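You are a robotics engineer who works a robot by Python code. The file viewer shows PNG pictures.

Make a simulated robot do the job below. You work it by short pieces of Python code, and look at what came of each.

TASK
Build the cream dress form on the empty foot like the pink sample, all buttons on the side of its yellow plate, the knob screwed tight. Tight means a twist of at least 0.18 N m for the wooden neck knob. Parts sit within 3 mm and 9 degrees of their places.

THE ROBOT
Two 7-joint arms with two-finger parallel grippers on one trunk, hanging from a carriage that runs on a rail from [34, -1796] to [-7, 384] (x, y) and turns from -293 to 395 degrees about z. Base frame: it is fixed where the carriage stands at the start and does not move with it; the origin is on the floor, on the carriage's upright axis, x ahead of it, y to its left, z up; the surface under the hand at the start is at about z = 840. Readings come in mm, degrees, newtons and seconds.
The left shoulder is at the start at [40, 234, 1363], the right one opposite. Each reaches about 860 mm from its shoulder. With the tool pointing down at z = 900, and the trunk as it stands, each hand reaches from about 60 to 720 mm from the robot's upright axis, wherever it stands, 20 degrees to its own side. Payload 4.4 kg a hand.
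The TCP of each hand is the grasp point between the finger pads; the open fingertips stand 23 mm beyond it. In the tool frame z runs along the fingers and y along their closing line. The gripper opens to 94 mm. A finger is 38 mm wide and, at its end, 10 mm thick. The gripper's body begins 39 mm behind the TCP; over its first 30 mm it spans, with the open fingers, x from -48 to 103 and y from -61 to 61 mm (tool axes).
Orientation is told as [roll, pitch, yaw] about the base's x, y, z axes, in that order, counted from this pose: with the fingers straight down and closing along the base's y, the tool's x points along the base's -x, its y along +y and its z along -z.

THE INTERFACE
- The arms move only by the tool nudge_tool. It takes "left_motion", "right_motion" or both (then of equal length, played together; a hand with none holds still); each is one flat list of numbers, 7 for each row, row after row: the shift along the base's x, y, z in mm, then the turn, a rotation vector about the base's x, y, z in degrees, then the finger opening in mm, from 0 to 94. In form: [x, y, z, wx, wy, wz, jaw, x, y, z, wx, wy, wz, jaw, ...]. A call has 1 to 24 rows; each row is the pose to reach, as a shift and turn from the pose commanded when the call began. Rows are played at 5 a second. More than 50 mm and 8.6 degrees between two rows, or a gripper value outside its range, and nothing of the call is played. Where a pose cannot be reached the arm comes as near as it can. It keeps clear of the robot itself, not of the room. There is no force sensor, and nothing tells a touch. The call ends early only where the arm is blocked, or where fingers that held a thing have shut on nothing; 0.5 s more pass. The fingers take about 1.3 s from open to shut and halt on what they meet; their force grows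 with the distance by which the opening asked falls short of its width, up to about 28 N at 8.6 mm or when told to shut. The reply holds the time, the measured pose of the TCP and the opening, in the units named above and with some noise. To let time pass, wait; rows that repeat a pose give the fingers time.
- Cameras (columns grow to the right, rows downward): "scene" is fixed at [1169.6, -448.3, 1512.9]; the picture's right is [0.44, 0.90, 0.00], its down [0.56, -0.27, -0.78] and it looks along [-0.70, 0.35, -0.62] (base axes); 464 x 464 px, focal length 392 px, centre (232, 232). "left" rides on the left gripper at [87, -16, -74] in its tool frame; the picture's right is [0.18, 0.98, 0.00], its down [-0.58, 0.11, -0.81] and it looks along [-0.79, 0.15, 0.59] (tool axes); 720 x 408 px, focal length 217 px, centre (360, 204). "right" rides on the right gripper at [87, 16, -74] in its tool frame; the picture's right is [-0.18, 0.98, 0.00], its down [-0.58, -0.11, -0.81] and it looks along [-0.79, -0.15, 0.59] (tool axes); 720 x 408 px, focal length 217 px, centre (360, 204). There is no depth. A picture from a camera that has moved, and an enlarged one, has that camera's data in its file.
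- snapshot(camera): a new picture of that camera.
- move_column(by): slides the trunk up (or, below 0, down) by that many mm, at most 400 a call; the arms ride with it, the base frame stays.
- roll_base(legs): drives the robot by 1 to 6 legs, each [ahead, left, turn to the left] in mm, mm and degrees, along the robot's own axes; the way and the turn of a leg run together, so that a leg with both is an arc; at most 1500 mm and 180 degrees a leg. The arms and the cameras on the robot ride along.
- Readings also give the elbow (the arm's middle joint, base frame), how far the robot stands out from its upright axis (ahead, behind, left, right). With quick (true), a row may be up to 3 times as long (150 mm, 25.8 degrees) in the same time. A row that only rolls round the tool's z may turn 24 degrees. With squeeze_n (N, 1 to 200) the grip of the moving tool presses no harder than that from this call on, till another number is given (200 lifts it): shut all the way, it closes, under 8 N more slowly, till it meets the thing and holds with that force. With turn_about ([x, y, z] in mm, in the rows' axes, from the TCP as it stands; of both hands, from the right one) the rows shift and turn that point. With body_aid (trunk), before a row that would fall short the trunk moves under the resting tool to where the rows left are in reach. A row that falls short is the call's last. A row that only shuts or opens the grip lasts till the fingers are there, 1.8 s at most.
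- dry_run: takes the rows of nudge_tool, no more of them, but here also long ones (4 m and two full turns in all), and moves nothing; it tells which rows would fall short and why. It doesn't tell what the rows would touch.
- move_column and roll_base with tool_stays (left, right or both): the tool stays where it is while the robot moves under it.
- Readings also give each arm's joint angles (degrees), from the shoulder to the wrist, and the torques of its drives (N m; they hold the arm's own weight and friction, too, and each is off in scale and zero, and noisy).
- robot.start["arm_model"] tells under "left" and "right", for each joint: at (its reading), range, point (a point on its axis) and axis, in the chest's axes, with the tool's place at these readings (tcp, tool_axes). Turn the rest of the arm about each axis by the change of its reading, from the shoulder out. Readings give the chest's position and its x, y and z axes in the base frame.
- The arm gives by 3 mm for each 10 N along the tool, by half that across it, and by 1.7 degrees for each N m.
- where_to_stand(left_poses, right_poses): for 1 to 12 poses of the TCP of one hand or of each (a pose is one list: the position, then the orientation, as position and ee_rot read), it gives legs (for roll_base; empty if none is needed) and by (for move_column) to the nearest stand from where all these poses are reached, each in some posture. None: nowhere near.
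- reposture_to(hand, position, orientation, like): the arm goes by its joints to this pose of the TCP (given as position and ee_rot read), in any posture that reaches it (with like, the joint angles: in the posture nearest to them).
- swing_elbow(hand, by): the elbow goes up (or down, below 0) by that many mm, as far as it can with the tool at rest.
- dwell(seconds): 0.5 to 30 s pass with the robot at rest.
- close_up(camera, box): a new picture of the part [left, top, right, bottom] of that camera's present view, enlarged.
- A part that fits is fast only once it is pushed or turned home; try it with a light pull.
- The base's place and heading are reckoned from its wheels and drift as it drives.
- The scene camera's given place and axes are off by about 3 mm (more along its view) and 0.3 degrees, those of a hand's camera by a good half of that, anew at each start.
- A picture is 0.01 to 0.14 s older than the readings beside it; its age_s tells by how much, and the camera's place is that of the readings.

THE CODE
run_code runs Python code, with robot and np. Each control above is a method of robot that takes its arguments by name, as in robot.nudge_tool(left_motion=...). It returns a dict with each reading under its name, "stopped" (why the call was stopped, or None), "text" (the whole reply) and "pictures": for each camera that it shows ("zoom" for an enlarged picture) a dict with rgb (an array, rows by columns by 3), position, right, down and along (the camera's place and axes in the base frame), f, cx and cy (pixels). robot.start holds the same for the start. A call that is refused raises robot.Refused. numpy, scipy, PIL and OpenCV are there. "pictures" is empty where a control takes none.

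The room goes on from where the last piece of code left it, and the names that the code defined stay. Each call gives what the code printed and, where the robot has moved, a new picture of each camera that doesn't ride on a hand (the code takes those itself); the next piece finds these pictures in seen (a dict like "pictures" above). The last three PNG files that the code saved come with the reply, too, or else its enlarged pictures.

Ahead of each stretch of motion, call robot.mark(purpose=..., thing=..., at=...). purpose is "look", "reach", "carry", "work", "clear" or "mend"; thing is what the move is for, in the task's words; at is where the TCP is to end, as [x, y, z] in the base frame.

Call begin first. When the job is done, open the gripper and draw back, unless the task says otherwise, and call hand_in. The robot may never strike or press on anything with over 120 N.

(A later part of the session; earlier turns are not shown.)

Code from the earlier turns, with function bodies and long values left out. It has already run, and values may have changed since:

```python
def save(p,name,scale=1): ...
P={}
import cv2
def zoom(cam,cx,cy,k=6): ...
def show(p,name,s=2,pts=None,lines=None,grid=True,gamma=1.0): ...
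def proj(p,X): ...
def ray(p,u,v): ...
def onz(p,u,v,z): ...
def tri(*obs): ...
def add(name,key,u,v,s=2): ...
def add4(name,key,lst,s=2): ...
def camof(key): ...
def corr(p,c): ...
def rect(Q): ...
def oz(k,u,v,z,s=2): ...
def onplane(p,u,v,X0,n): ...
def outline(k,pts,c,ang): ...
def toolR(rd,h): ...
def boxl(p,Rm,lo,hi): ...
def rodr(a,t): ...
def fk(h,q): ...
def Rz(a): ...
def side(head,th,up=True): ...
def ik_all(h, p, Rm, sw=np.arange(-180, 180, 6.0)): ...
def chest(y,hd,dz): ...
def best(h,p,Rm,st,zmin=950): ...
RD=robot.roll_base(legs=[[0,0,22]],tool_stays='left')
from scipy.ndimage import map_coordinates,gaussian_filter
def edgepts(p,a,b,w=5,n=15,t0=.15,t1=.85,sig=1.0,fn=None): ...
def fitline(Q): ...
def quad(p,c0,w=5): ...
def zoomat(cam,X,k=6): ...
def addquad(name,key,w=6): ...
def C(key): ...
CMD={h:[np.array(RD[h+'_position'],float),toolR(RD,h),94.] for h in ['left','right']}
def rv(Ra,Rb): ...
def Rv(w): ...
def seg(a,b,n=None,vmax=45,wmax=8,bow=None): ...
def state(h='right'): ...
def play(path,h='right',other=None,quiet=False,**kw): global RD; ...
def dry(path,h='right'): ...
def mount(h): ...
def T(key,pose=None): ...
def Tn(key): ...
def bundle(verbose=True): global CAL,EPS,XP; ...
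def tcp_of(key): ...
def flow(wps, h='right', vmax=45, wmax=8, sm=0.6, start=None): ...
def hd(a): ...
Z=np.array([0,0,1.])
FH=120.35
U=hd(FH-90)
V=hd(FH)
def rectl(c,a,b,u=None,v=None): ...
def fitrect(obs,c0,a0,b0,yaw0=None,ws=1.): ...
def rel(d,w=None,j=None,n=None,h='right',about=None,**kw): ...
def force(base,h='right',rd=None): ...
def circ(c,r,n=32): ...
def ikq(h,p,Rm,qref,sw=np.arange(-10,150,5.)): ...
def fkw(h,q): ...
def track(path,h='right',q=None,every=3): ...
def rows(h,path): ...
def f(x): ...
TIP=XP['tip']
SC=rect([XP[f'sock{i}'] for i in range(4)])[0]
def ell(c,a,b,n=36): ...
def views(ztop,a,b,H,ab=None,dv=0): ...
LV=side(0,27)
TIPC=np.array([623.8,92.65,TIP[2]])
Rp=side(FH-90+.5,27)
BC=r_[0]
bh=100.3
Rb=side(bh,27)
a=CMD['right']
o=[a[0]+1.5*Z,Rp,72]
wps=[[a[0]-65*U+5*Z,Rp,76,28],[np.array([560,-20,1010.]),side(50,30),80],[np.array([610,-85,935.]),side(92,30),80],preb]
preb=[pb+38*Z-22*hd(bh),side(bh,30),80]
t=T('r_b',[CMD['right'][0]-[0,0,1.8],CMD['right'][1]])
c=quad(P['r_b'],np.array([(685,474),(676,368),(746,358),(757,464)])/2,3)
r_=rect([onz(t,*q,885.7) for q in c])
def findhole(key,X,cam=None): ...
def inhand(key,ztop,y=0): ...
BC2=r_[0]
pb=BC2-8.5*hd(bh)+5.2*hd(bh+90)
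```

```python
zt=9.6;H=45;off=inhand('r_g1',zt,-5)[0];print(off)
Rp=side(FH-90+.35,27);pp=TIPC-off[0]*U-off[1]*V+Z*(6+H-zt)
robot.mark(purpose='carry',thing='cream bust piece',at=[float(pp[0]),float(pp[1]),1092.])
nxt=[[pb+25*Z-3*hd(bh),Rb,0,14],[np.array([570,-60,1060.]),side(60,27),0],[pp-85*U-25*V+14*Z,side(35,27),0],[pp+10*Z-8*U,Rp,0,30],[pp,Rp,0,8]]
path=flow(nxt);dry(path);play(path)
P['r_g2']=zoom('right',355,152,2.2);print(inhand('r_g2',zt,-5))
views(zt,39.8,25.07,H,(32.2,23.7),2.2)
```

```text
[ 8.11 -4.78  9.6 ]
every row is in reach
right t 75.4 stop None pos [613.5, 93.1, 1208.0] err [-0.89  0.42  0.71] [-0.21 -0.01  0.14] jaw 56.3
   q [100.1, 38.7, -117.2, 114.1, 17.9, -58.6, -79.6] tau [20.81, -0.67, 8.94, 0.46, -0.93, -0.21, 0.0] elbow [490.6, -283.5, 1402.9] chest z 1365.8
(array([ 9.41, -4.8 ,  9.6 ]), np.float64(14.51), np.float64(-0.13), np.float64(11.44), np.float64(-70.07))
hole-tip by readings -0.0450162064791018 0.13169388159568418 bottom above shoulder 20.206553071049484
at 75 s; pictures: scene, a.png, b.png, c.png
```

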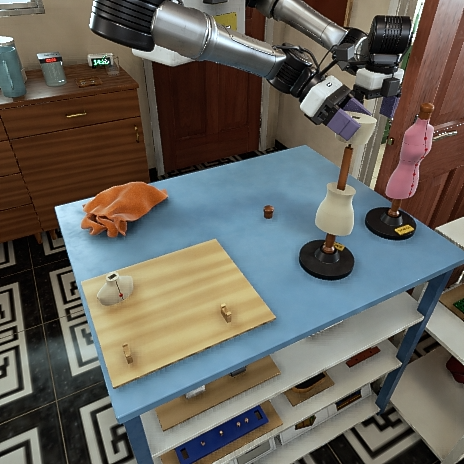

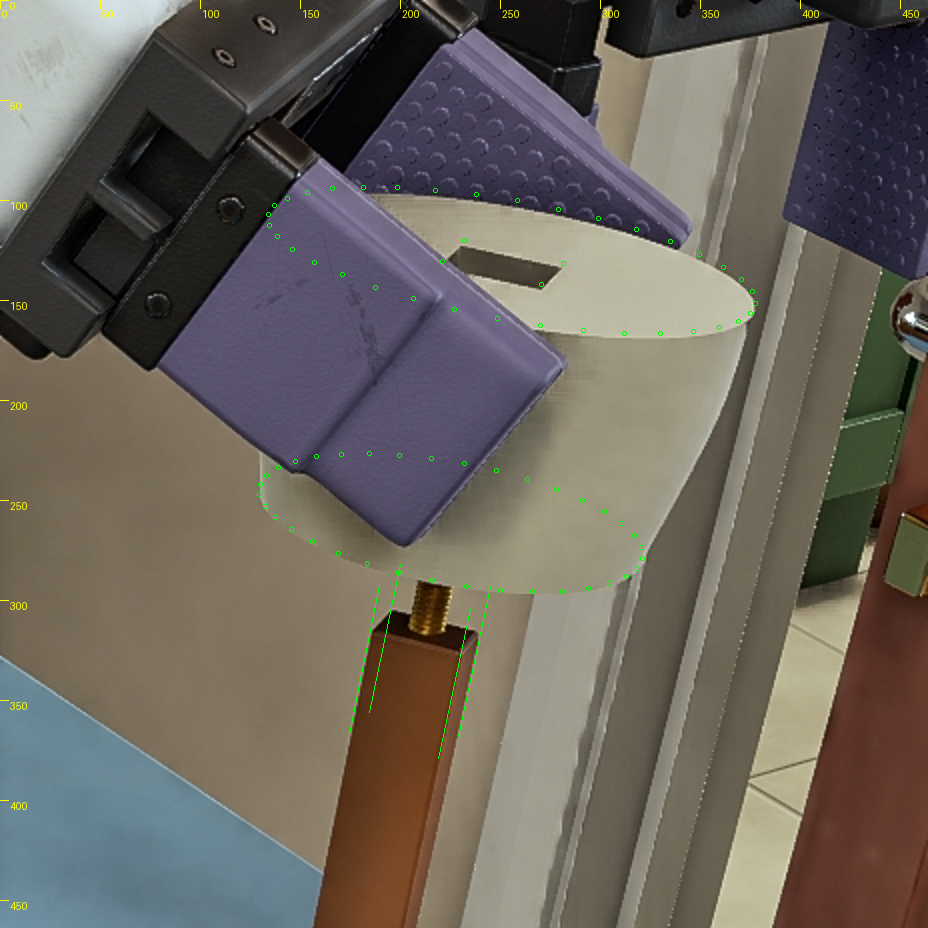

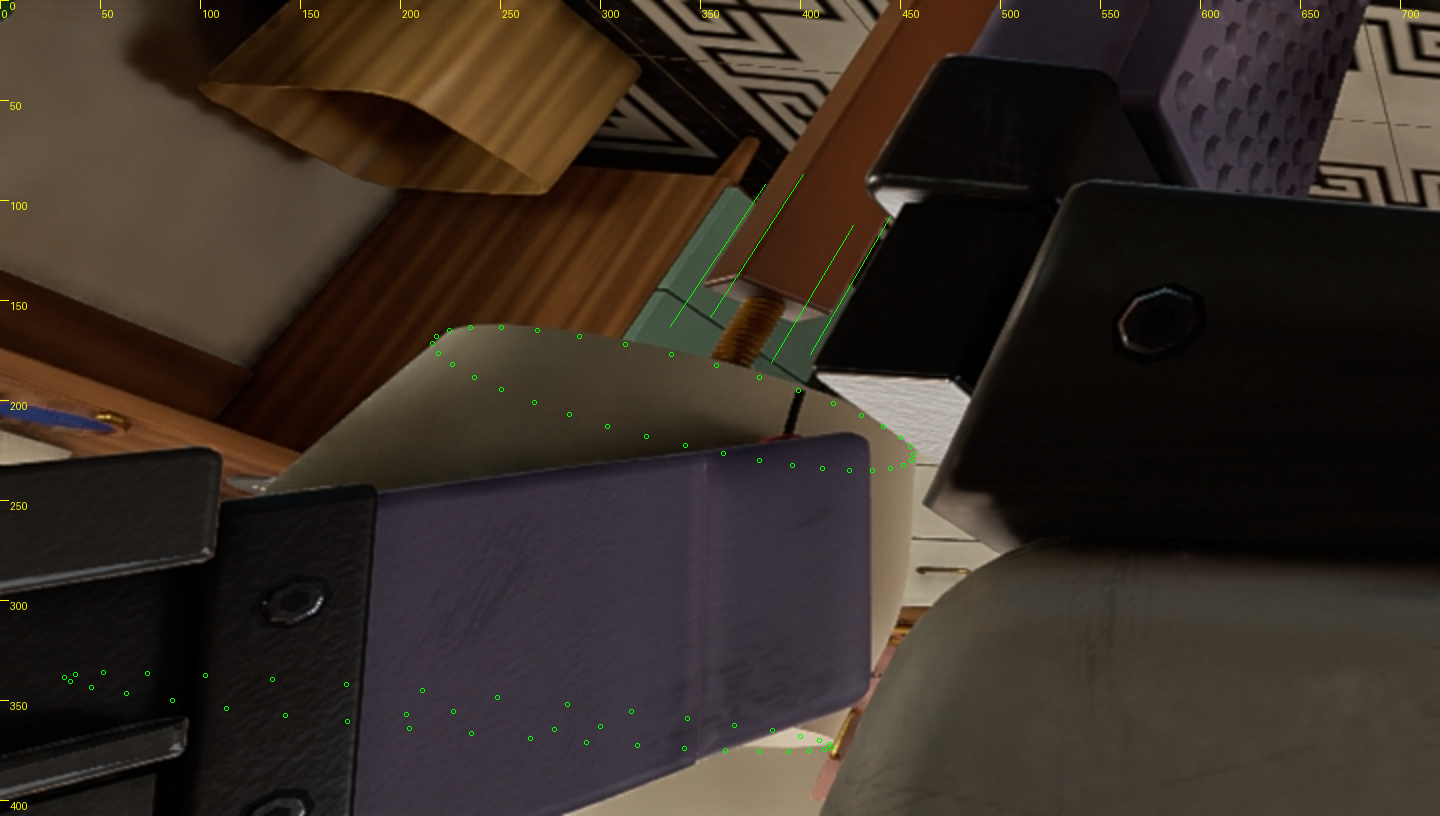

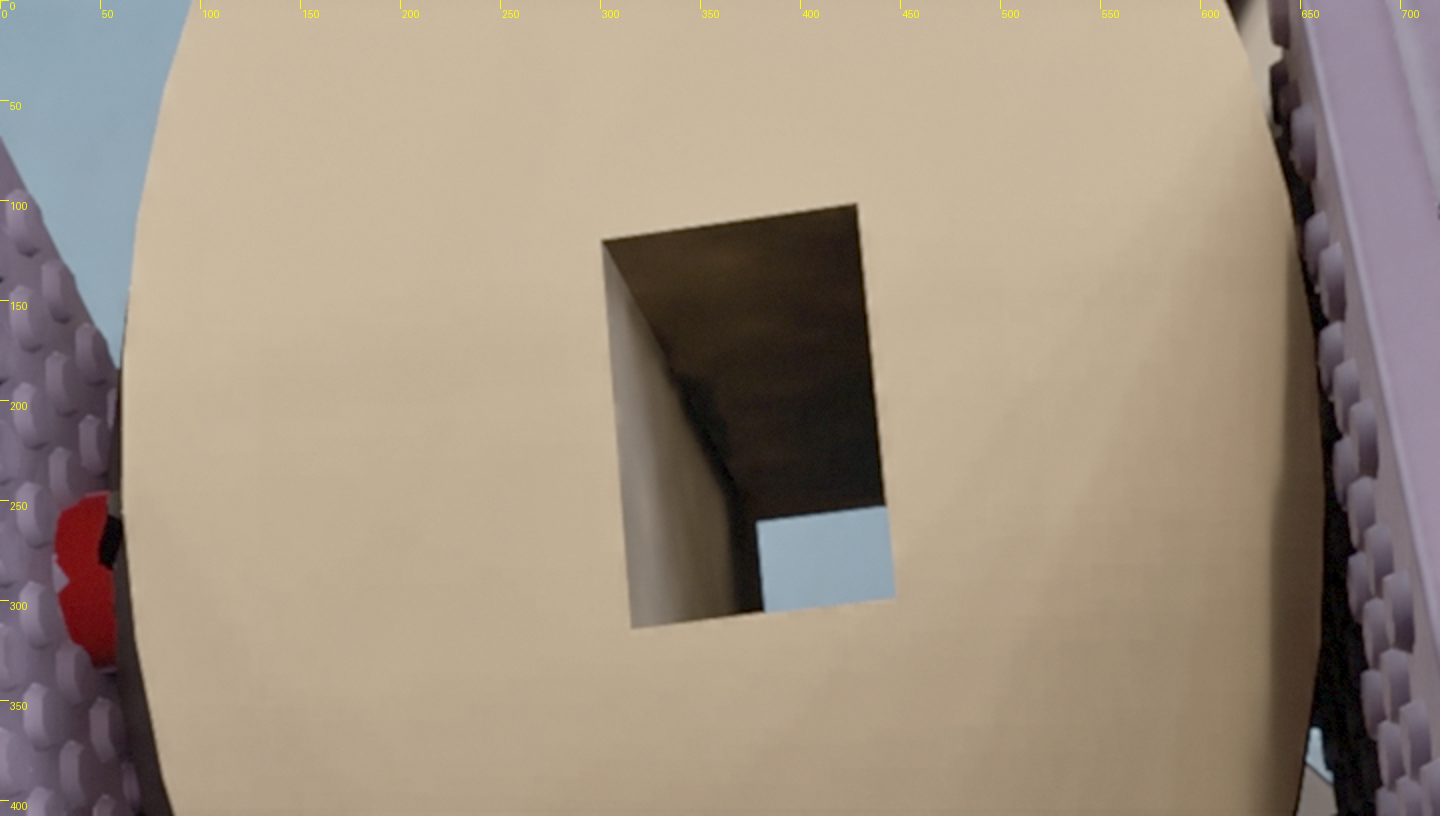

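```python
t=T('r_h',[np.zeros(3),LV]);print('hole bottom centre',onz(t,756/2,521/2,zt-H)-[8.4,5.4,0],rect([onz(t,u/2,v/2,zt) for u,v in [(631,629),(601,240),(857,203),(896,598)]]))
rel(-18.5*Z+.3*U,n=4);B0=RD
views(zt,39.8,25.07,H,(32.2,23.7),2.2)
```

```text
hole bottom centre [  8.51  -4.66 -35.4 ] (array([ 8.31, -4.83,  9.6 ]), np.float64(16.89), np.float64(0.02), np.float64(10.9), np.float64(-90.07))
right t 76.5 stop None pos [614.7, 91.6, 1188.2] err [ 0.05 -1.23 -0.59] [-0.21 -0.01  0.14] jaw 56.3
   q [97.7, 38.3, -117.4, 113.2, 15.2, -58.5, -78.5] tau [20.95, -0.68, 9.0, 0.28, -0.89, -0.29, 0.02] elbow [492.4, -283.2, 1390.6] chest z 1365.8
hole-tip by readings 0.23260839016882146 -1.7690755897858894 bottom above shoulder 0.40655307104952954
at 77 s; pictures: scene, a.png, b.png, c.png
```

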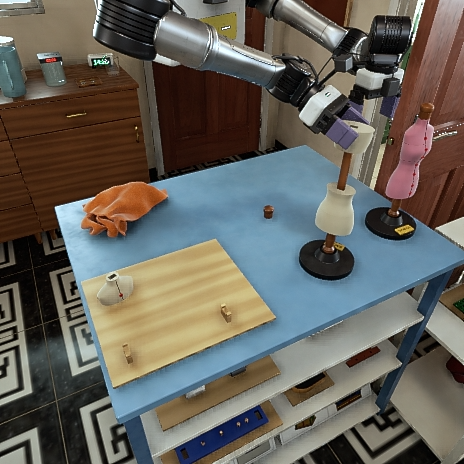

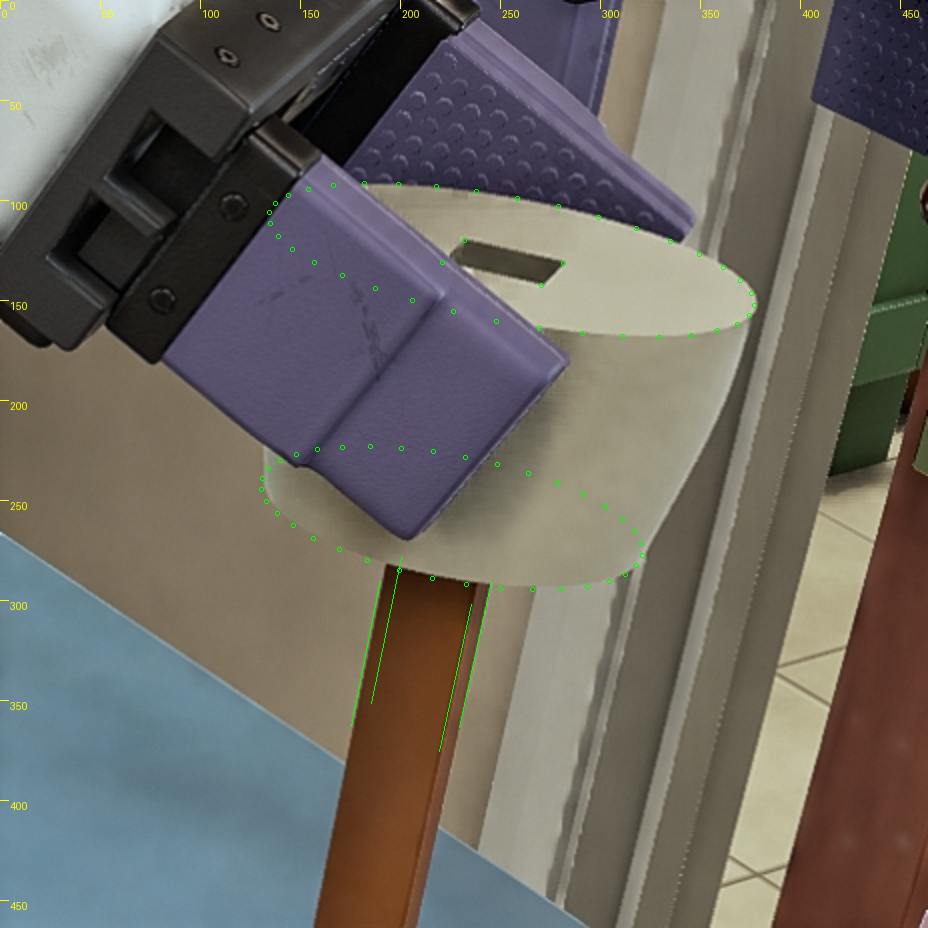

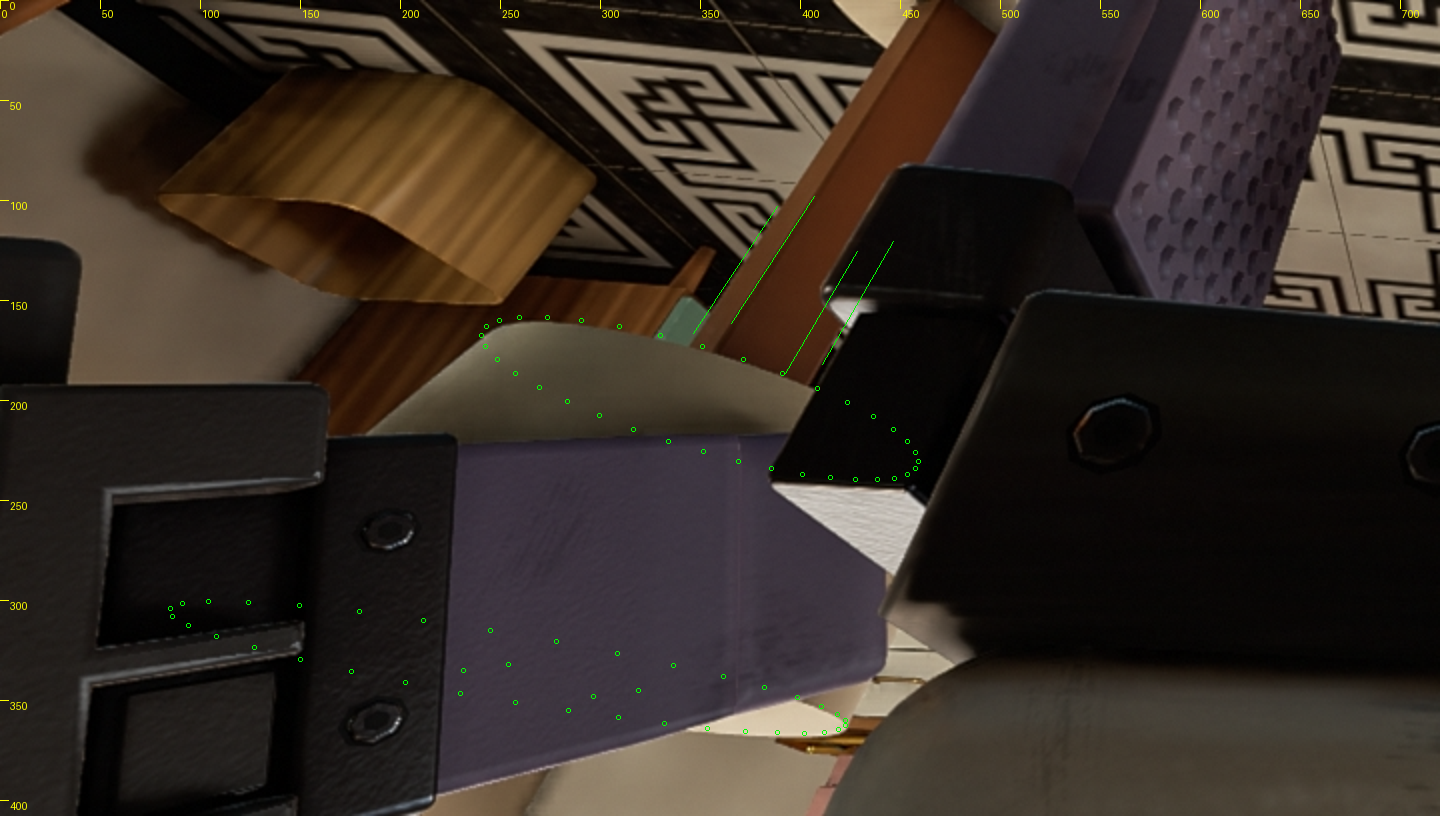

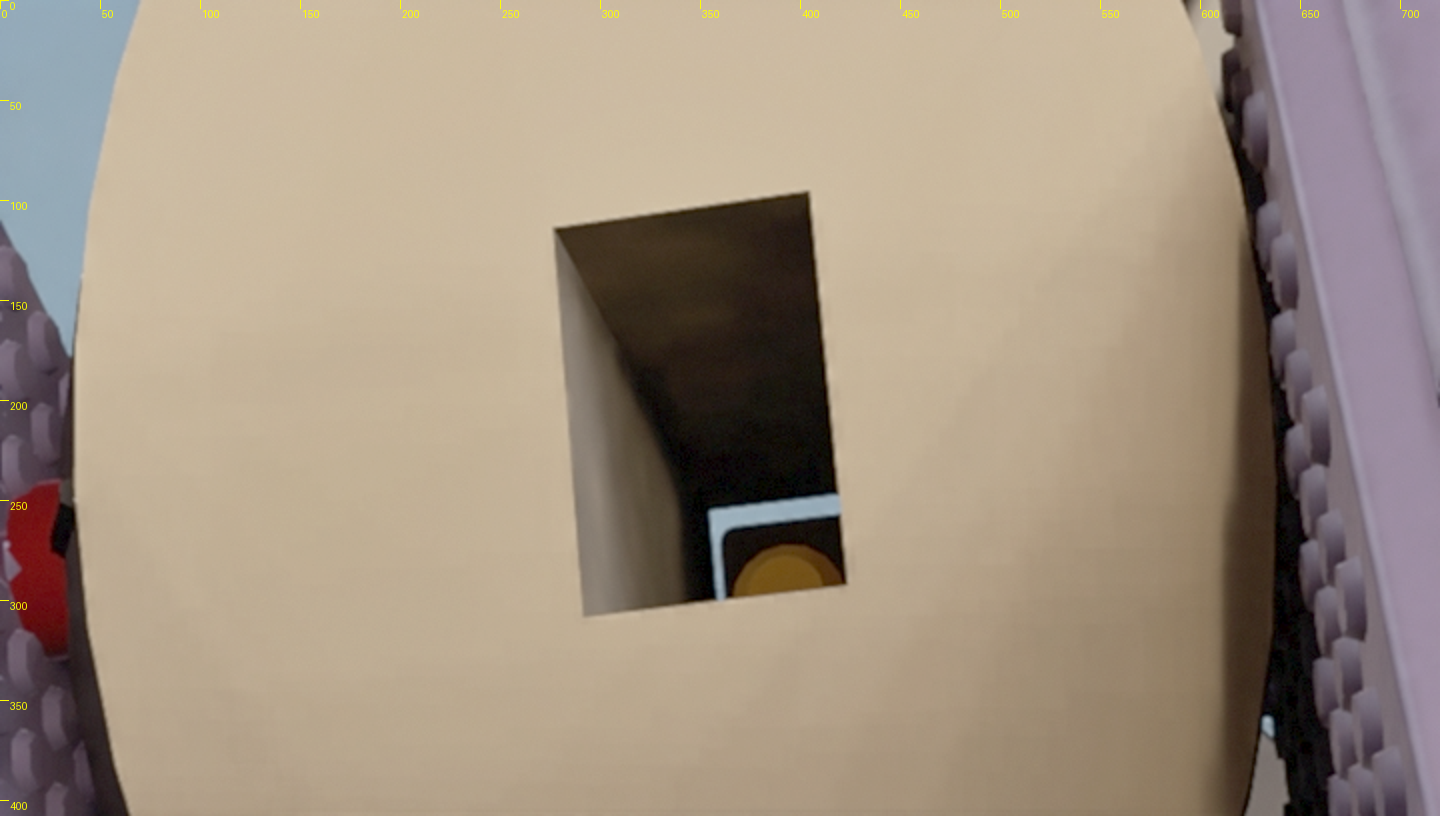

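```python
p1=CMD['right'][0]-.3*U
play([[p1-3*Z,Rp,0],[p1-6*Z,Rp,0],[p1-10*Z,Rp,0]]);F=force(B0);print('F',F)
P['r_h']=zoom('right',365,160,5);ih=inhand('r_h',zt,-5);print(ih);show(C('r_h'),'c.png',2,gamma=.6)
if F[2]>-4 and abs(ih[0][0]-off[0])<1:
    play(flow([[p1+[.3,0,-25],Rp,0,15],[p1+[.6,0,-82],Rp,0,22],[p1+[.6,0,-92],Rp,0,10]]))
    B0=RD;rel(-7.5*Z-.5*U,n=3);F=force(B0);print('F',F)
P['s_h']=zoomat('scene',SC+190*Z,4);show(C('s_h'),'a.png',2,pts=ell(SC+221*Z+2.2*V,39.8,25.07),gamma=.8)
P['s5']=zoom('scene',200,260,2);show(C('s5'),'b.png',2,pts=[XP[f'{n}{i}'] for n in ['neck'] for i in range(4)])
```

```text
right t 77.5 stop None pos [615.4, 91.8, 1177.5] err [ 1.01 -0.88 -1.29] [-0.21 -0.01  0.14] jaw 56.3
   q [96.3, 38.1, -117.5, 112.3, 13.8, -58.3, -77.9] tau [20.77, -0.88, 8.91, 0.49, -0.74, -0.17, -0.02] elbow [490.9, -281.7, 1387.0] chest z 1365.8
F [-0.52  0.27 -0.68]
(array([ 8.31, -4.83,  9.6 ]), np.float64(16.84), np.float64(-0.07), np.float64(10.87), np.float64(-89.89))
right t 78.9 stop None pos [615.4, 93.6, 1095.8] err [ 0.41  0.92 -0.99] [-0.21 -0.01  0.14] jaw 56.3
   q [87.0, 35.5, -119.1, 106.4, 3.1, -57.4, -72.0] tau [20.6, 0.06, 8.54, 0.94, -0.82, -0.23, -0.02] elbow [493.3, -266.7, 1331.1] chest z 1365.3
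right t 80.0 stop None pos [616.4, 93.0, 1090.9] err [1.84 0.57 1.61] [-0.17  0.02  0.23] jaw 56.3
   q [86.4, 35.5, -119.1, 106.1, 2.6, -57.2, -71.7] tau [18.6, 0.83, 6.31, 1.04, -0.17, -0.28, -0.11] elbow [492.5, -264.2, 1328.2] chest z 1365.4
F [-1.16 -2.7  -3.51]
at 80 s; pictures: scene, c.png, a.png, b.png
```

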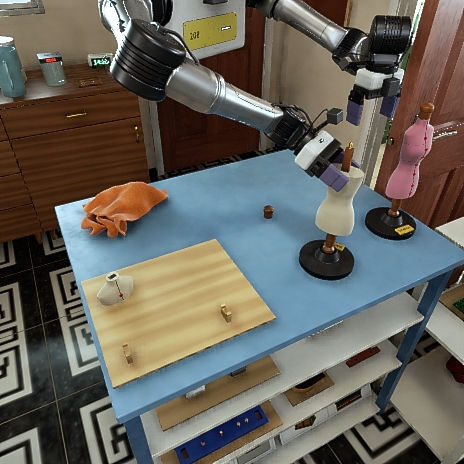

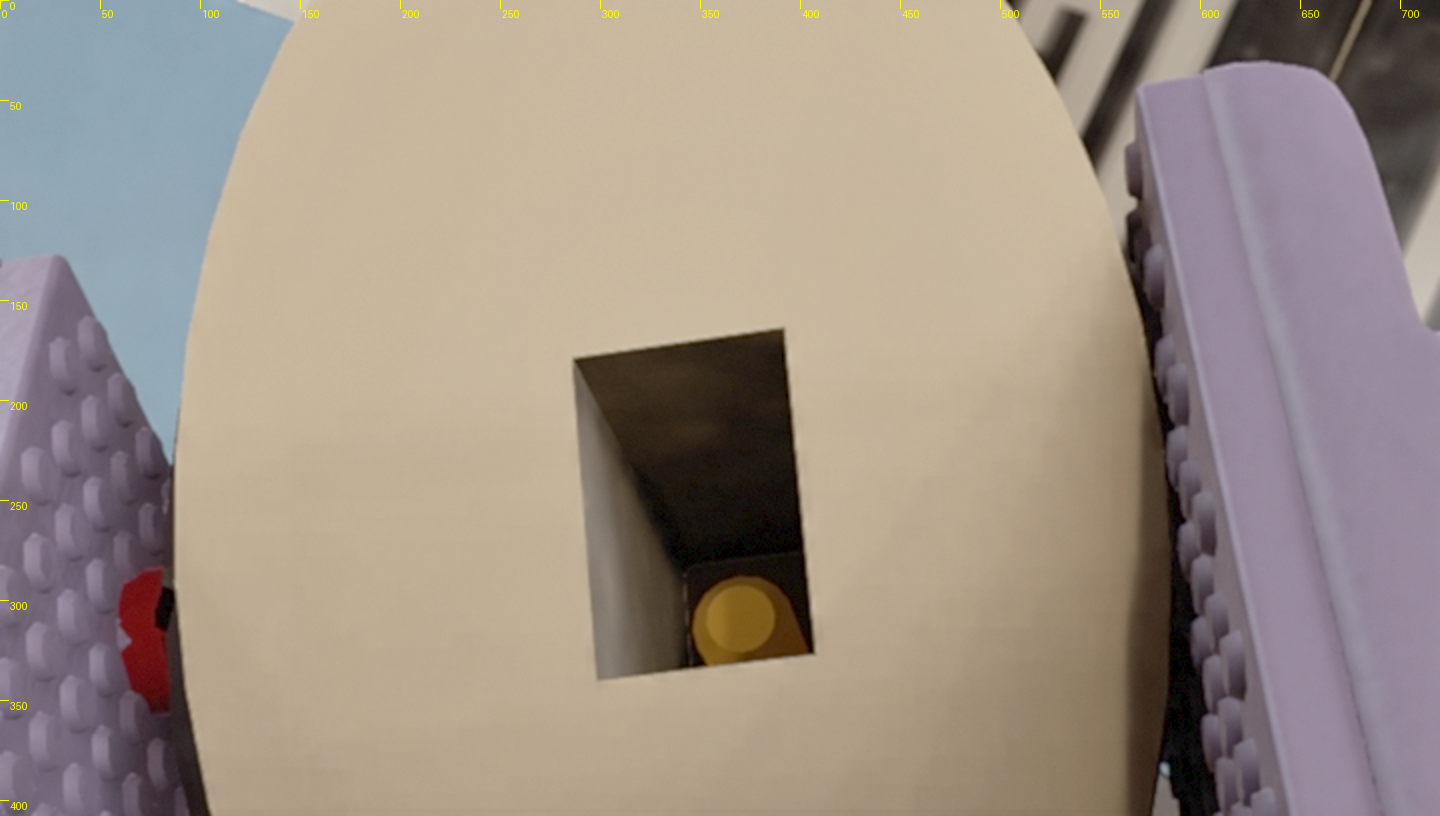

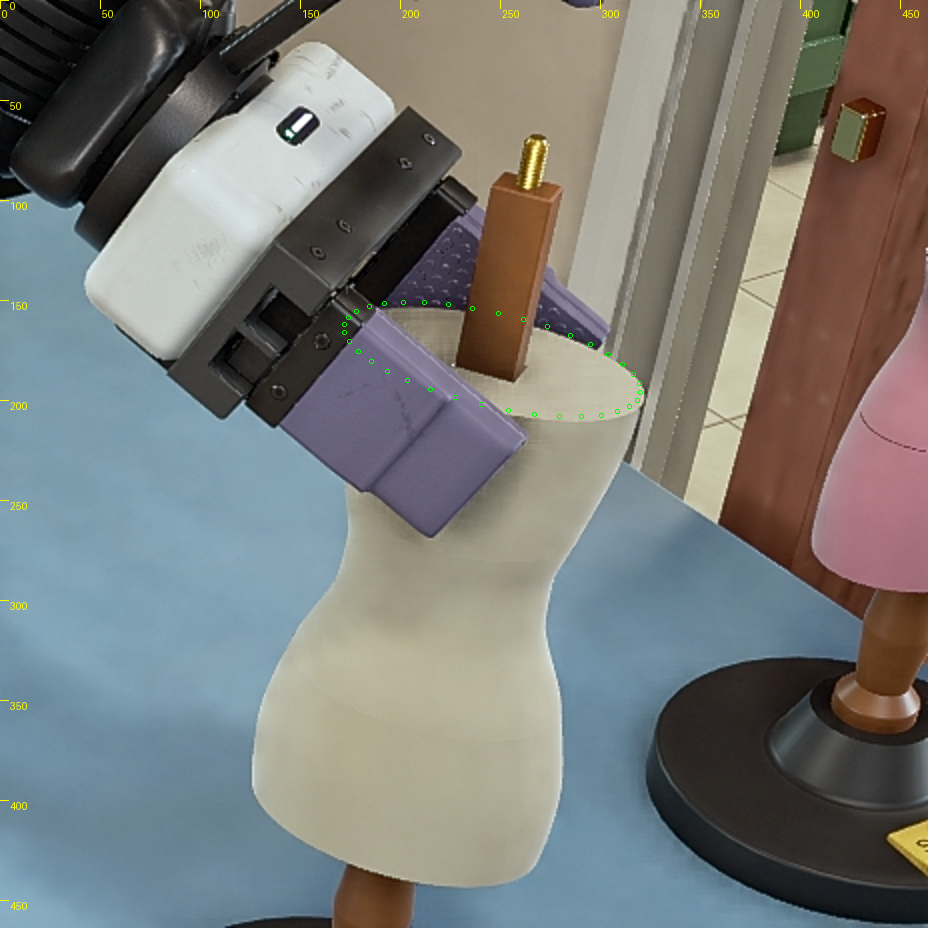

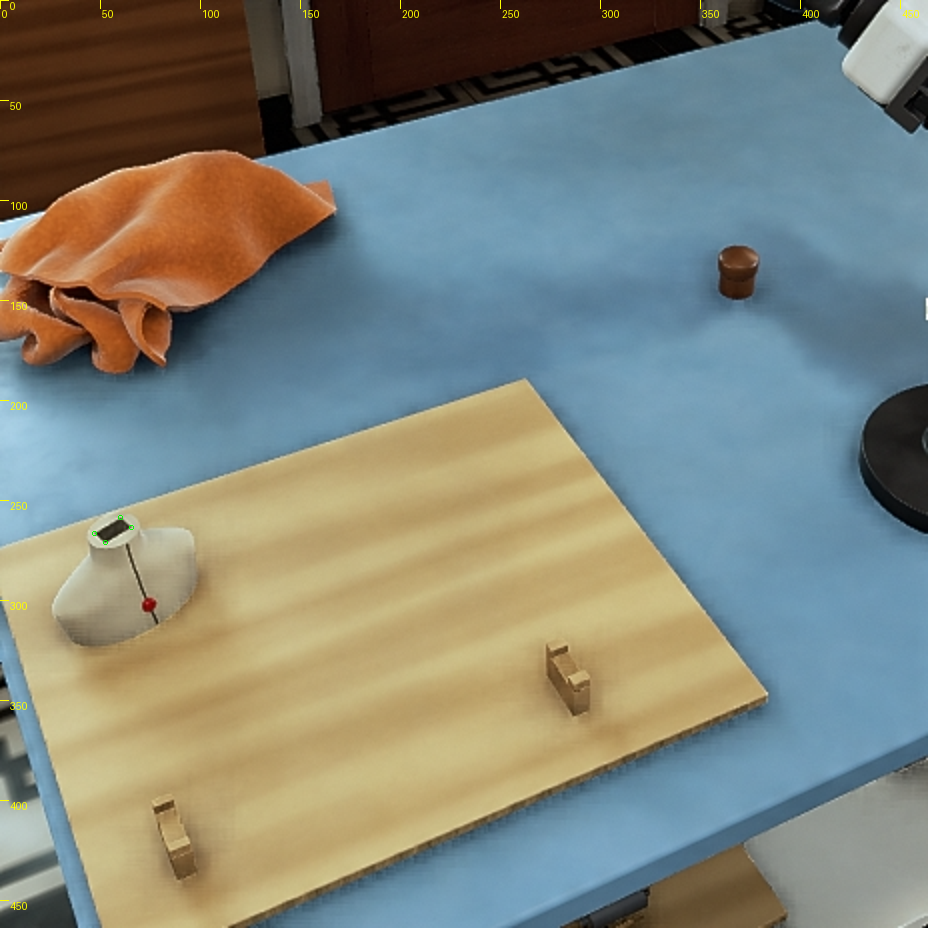

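```python
NC=rect([XP[f'neck{i}'] for i in range(4)])[0];nh=-70.5
for k,Q in [('r_neck2',[(1104,166),(1094,210),(1077,255),(1063,320),(1052,385),(1045,465)]),('r_neck3',[(1365,57),(1352,120),(1337,200),(1322,280),(1314,340),(1310,408)])]:
  for q in Q:
    X=onplane(C(k),q[0]/2,q[1]/2,NC,hd(nh));print(k,round((X-NC)@hd(nh+90),1),round(X[2]-849,1))
cam=C('r_neck3');n=NC-cam['position'];n[2]=0;n/=np.linalg.norm(n)
for q in [(1077,430),(1078,380),(1075,330),(1071,296),(1050,270),(1385,443),(1390,400),(1396,355),(1404,322),(1425,310)]:
    X=onplane(cam,q[0]/2,q[1]/2,NC,n);print('neck radius',round(np.linalg.norm((X-NC)[:2]),1),round(X[2]-849,1))
```

```text
r_neck2 26.5 0.6
r_neck2 24.1 8.5
r_neck2 19.7 15.9
r_neck2 16.5 27.4
r_neck2 14.2 39.1
r_neck2 13.4 53.5
r_neck3 19.7 15.8
r_neck3 17.9 22.5
r_neck3 15.9 31.1
r_neck3 14.0 39.6
r_neck3 13.1 46.0
r_neck3 13.0 53.4
neck radius 14.0 54.4
neck radius 14.2 49.0
neck radius 14.8 43.6
neck radius 15.3 40.0
neck radius 17.3 37.3
neck radius 13.7 54.6
neck radius 14.0 49.7
neck radius 14.4 44.5
neck radius 15.0 40.6
neck radius 17.0 39.0
at 80 s; pictures: none, as the robot has not moved
```

```python
Rn=side(nh,27);pn=NC-9.5*hd(nh);pn[2]=918.5
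pren=[pn+25*Z-15*hd(nh),side(nh,29),56]
a=CMD['right'];o=[a[0]+1.5*Z,Rp,76]
w0=[a[0]-75*U+5*Z,Rp,76,28]
wps=[[np.array([515,-150,1040.]),side(-15,30),66],[np.array([500,-330,965.]),side(-60,30),58],pren]
nxt=[[pn,Rn,56],[pn+25*Z,side(nh+4,27),56],[np.array([520,-170,1100.]),side(-15,27),56],[pp-80*U-25*V+50*Z,side(25,27),56],[pp+35*Z,Rp,56],[pp-40*Z,Rp,56]]
dry([w0]+wps+nxt)
robot.mark(purpose='clear',thing='cream bust piece',at=[float(x) for x in w0[0]])
play([o]+flow([w0],start=o))
robot.mark(purpose='reach',thing='cream shoulder and neck piece',at=[float(x) for x in pn])
play(flow(wps))
P['r_n']=zoomat('right',NC,2.2);show(C('r_n'),'b.png',2,pts=rectl(NC,16.6,10.6,hd(nh),hd(nh+90)))
P['s_b']=zoomat('scene',SC+150*Z,2.7);show(C('s_b'),'c.png',2,pts=circ(SC,14)+[TIP],gamma=.8)
```

```text
every row is in reach
right t 81.3 stop None pos [553.0, 56.3, 1093.6] err [ 3.17  1.77 -0.69] [-0.13  0.04 -0.38] jaw 76.3
   q [86.0, 40.7, -121.3, 120.2, -1.5, -67.5, -70.2] tau [18.36, -0.12, 8.08, 2.17, -0.72, -0.21, -0.06] elbow [485.5, -294.5, 1324.5] chest z 1363.0
right t 84.4 stop None pos [500.6, -384.8, 942.6] err [-0.84 -1.1  -0.9 ] [ 0.03 -0.09 -0.23] jaw 57.0
   q [57.8, 67.1, -112.5, 104.9, 27.1, -100.9, -23.2] tau [11.56, 7.56, 5.25, 2.72, -0.43, -0.9, -0.07] elbow [377.5, -461.3, 1263.8] chest z 1363.2
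at 84 s; pictures: scene, b.png, c.png
```

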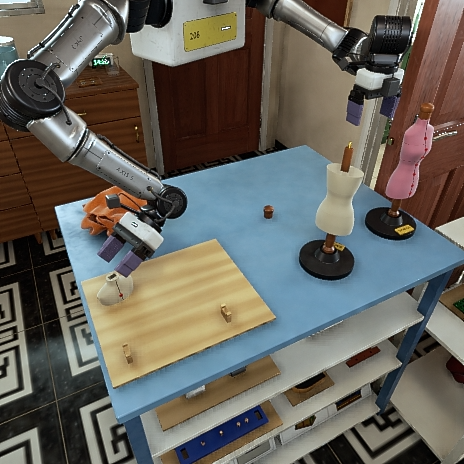

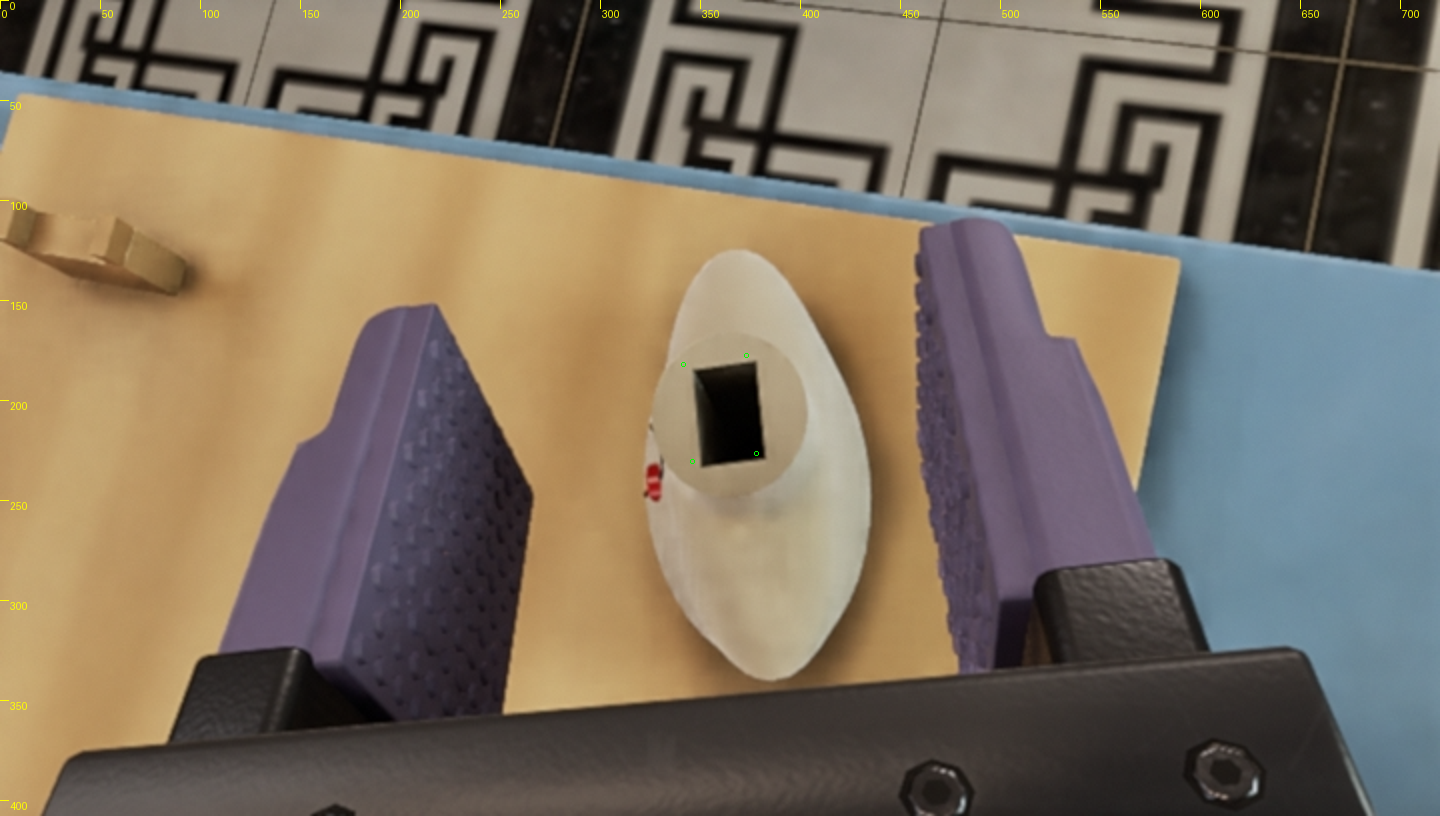

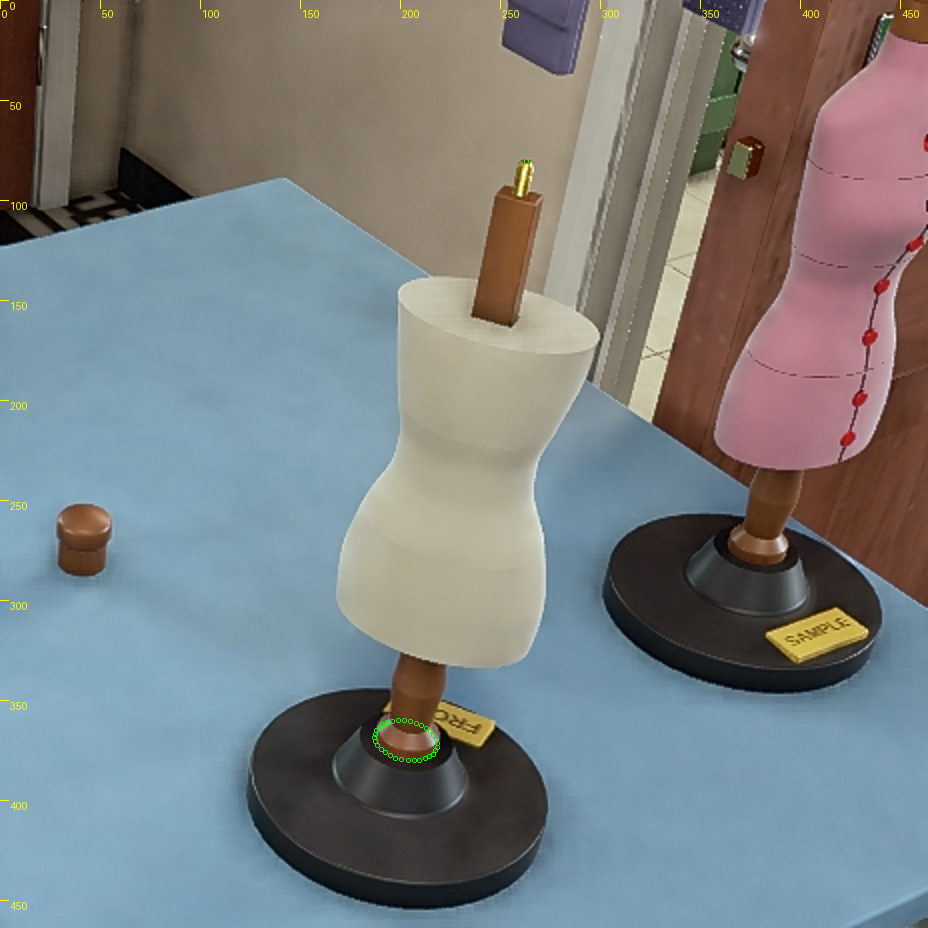

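```python
t=T('r_n',[CMD['right'][0]-[0,0,.7],CMD['right'][1]]);c=quad(P['r_n'],np.array([(701,467),(693,370),(757,361),(766,459)])/2,3);r_=rect([onz(t,*q,903.7) for q in c]);print(r_)
print('pad corner',onplane(T('r_n',[np.zeros(3),LV]),533/2,493/2,[0,29.5,0],np.array([0,1,0])))
NC2=r_[0];assert np.linalg.norm(NC2-NC)<4
pn=NC2-8.5*hd(nh);pn[2]=917.5
play(flow([[pn+10*Z-3*hd(nh),Rn,52,14],[pn,Rn,48,8]]))
P['r_g0']=zoom('right',355,165,2.5)
play([[pn,Rn,0]])
P['r_g1']=zoom('right',355,165,2.5);P['s_g1']=zoomat('scene',NC-10*Z,6)
for k,n in [('r_g0','a'),('r_g1','b'),('s_g1','c')]: show(C(k),n+'.png',2,pts=rectl(NC,16.6,10.6,hd(nh),hd(nh+90)))
print(inhand('r_g0',-13.2),inhand('r_g1',-13.2))
```

```text
(array([ 508.51, -405.23,  903.7 ]), np.float64(16.45), np.float64(-70.19), np.float64(10.49), np.float64(-160.09))
pad corner [ 11.42  29.5  -26.1 ]
right t 85.4 stop None pos [506.1, -397.3, 917.9] err [ 0.42 -0.08  0.4 ] [ 0.22 -0.02 -0.12] jaw 48.1
   q [55.1, 64.7, -113.1, 99.2, 25.9, -98.4, -22.1] tau [10.76, 8.32, 4.87, 1.62, -0.46, -0.75, 0.01] elbow [381.0, -451.3, 1248.8] chest z 1363.3
right t 86.6 stop None pos [506.3, -397.5, 917.8] err [ 0.62 -0.28  0.3 ] [ 0.23 -0.06 -0.13] jaw 26.2
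   q [55.1, 64.7, -113.1, 99.1, 25.9, -98.3, -22.1] tau [11.23, 8.37, 4.72, 1.79, -0.35, -0.87, -0.04] elbow [381.0, -451.3, 1248.8] chest z 1363.2
(array([  4.44,  -2.56, -13.2 ]), np.float64(16.77), np.float64(-4.49), np.float64(18.27), np.float64(-114.52)) (array([ -0.75,  16.46, -13.2 ]), np.float64(47.79), np.float64(-26.79), np.float64(23.88), np.float64(-103.35))
at 87 s; pictures: scene, a.png, b.png, c.png
```

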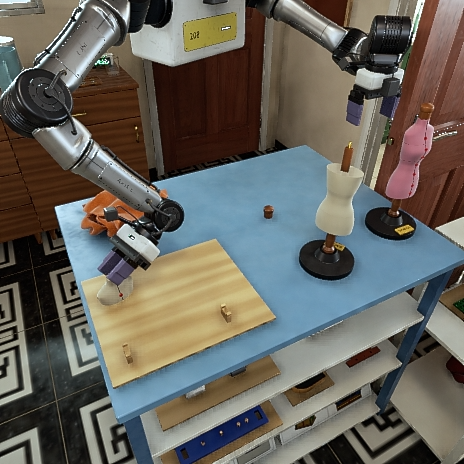

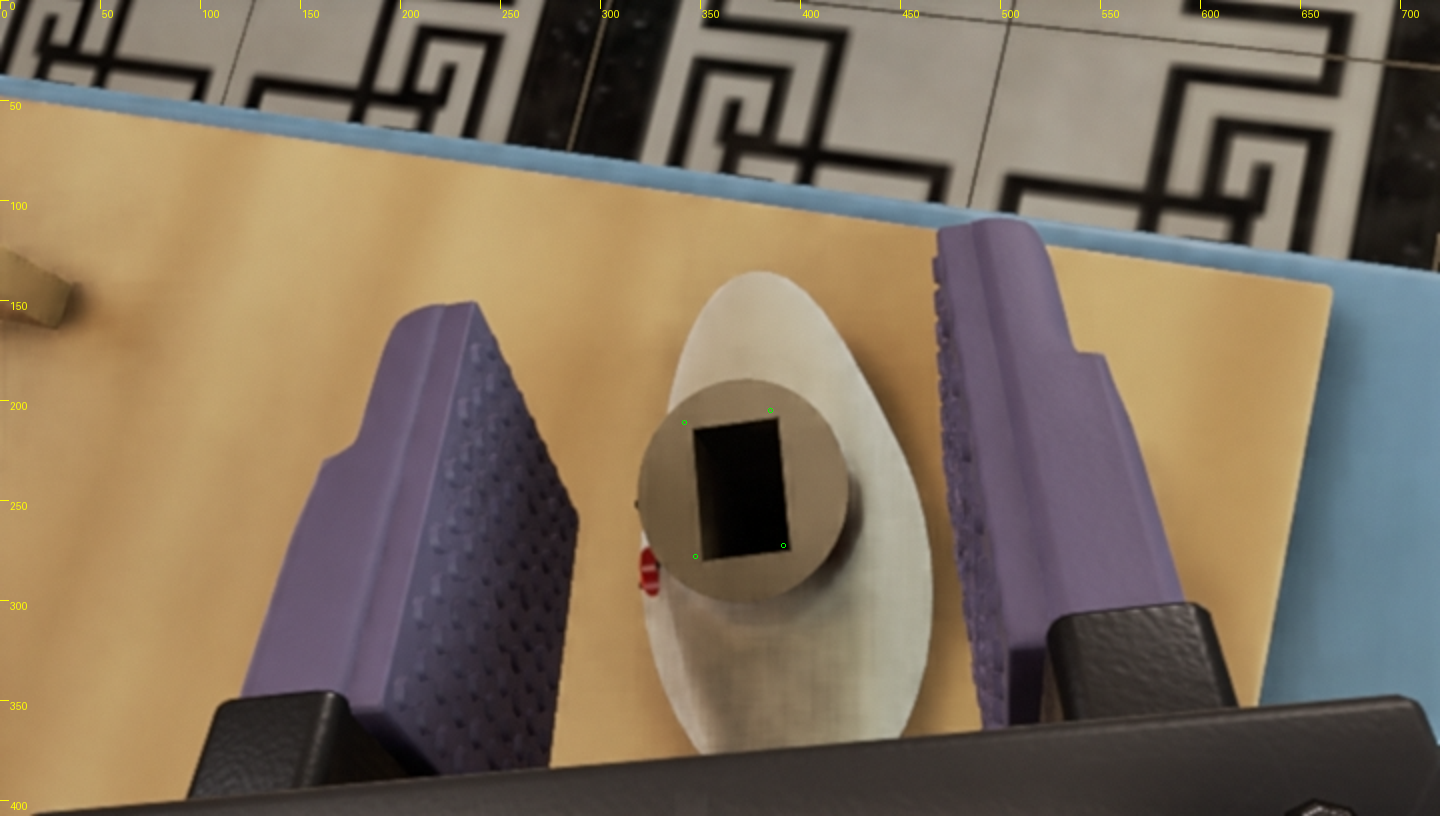

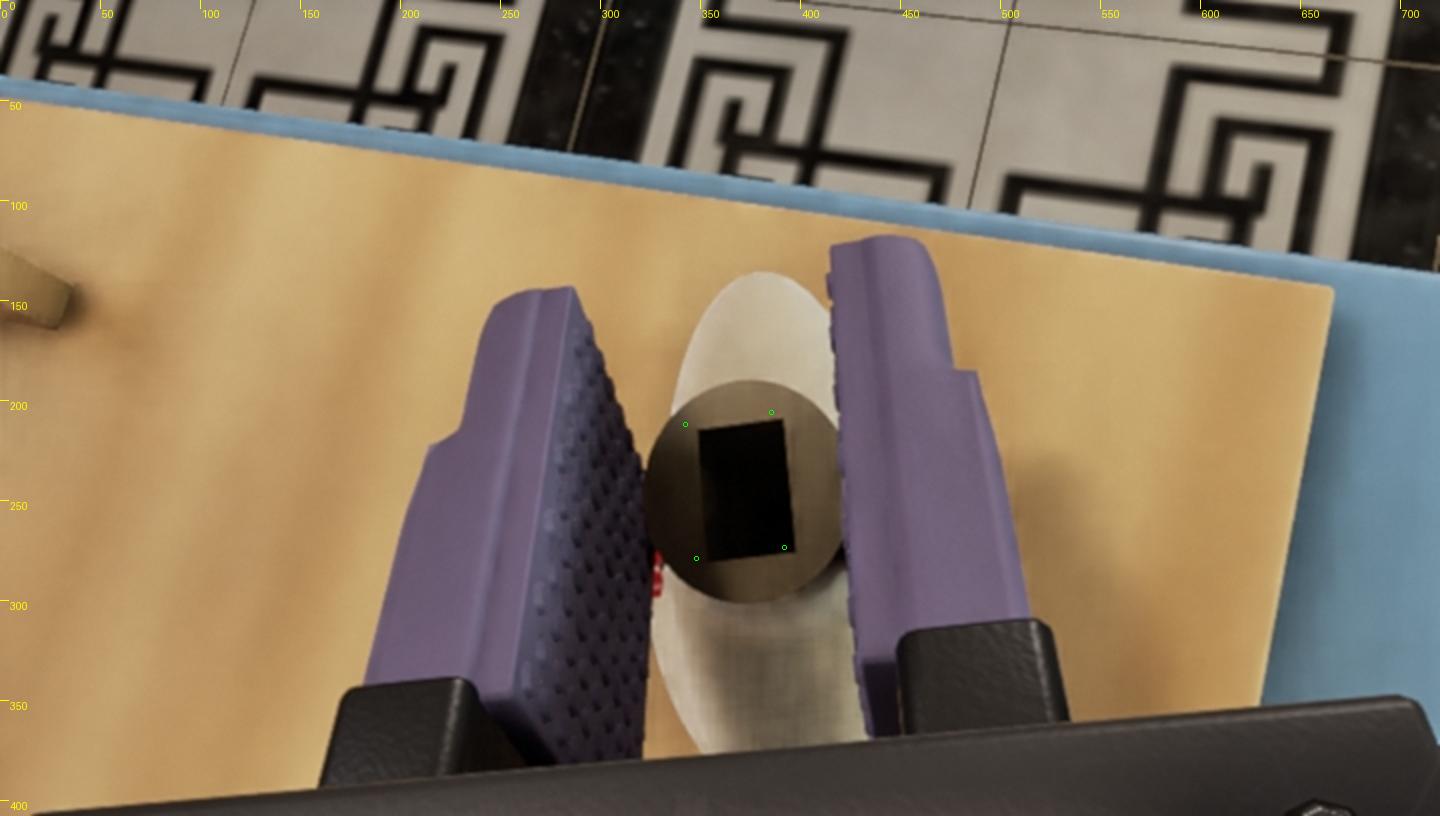

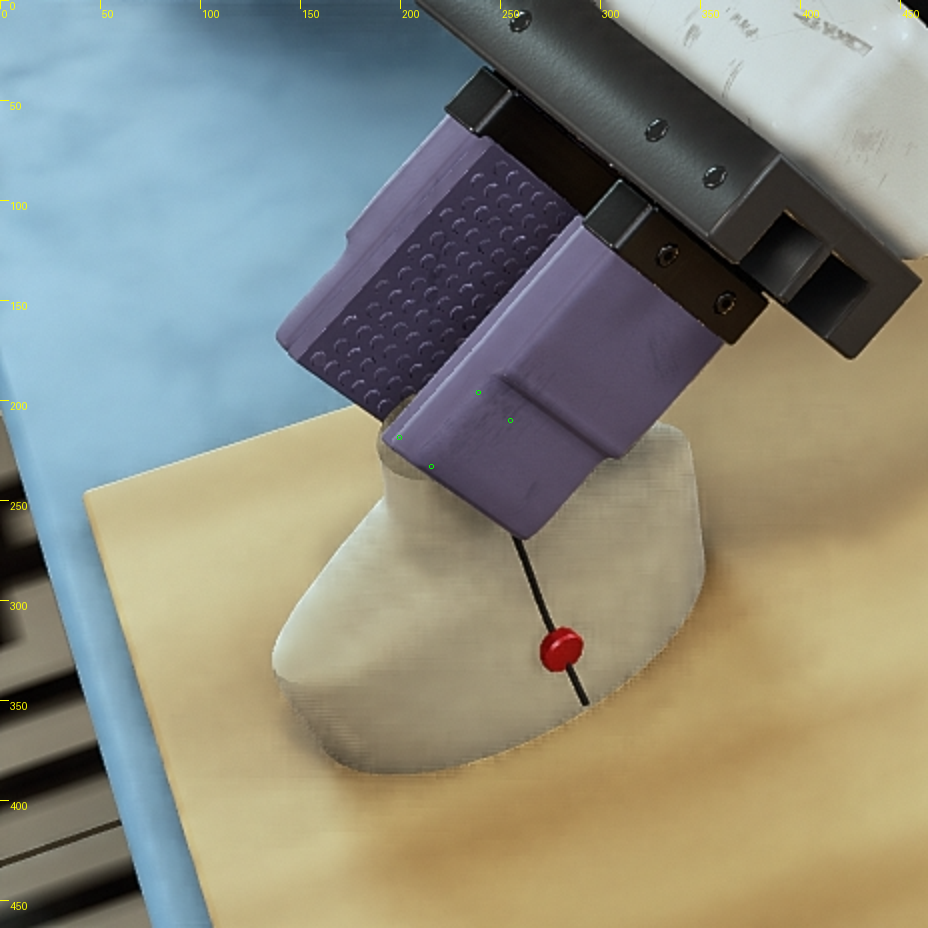

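```python
zt=-14;H=55
NQ=np.array([(706,562),(697,430),(783,419),(795,552)])/2
def inh2(key): 
    t=T(key,[np.zeros(3),LV]);return rect([onz(t,*q,zt) for q in quad(P[key],NQ,4)])
ih=inh2('r_g1');print(ih);off=ih[0]
Rp=side(FH-90+.2-ih[2],27);pp=TIPC-off[0]*U-off[1]*V+Z*(7+H-zt)
robot.mark(purpose='carry',thing='cream shoulder and neck piece',at=[float(pp[0]),float(pp[1]),1170.])
nxt=[[pn+25*Z,side(nh+4,27),0,14],[np.array([520,-170,1110.]),side(-15,27),0],[pp-80*U-25*V+12*Z,side(25,27),0],[pp+10*Z-8*U,Rp,0,30],[pp,Rp,0,8]]
path=flow(nxt);play(path)
P['r_g2']=zoom('right',355,165,2.5);print(inh2('r_g2'))
views(zt,13.7,13.4,H,(39.8,25))
```

```text
(array([  8.95,  -0.05, -14.  ]), np.float64(16.71), np.float64(0.08), np.float64(10.78), np.float64(-89.87))
right t 90.6 stop None pos [616.9, 89.9, 1242.7] err [0.85 1.73 0.81] [-0.03 -0.13 -0.25] jaw 26.2
   q [96.0, 42.0, -105.8, 115.1, 23.2, -61.4, -90.1] tau [20.21, -0.23, 9.68, 0.42, -0.93, -0.05, 0.01] elbow [483.5, -300.1, 1387.2] chest z 1364.8
(array([  8.85,  -0.12, -14.  ]), np.float64(16.78), np.float64(0.41), np.float64(10.88), np.float64(-91.07))
hole-tip by readings 2.1163301505605614 0.38723994232857495 bottom above shoulder 21.30655307104962
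at 91 s; pictures: scene, a.png, b.png, c.png
```

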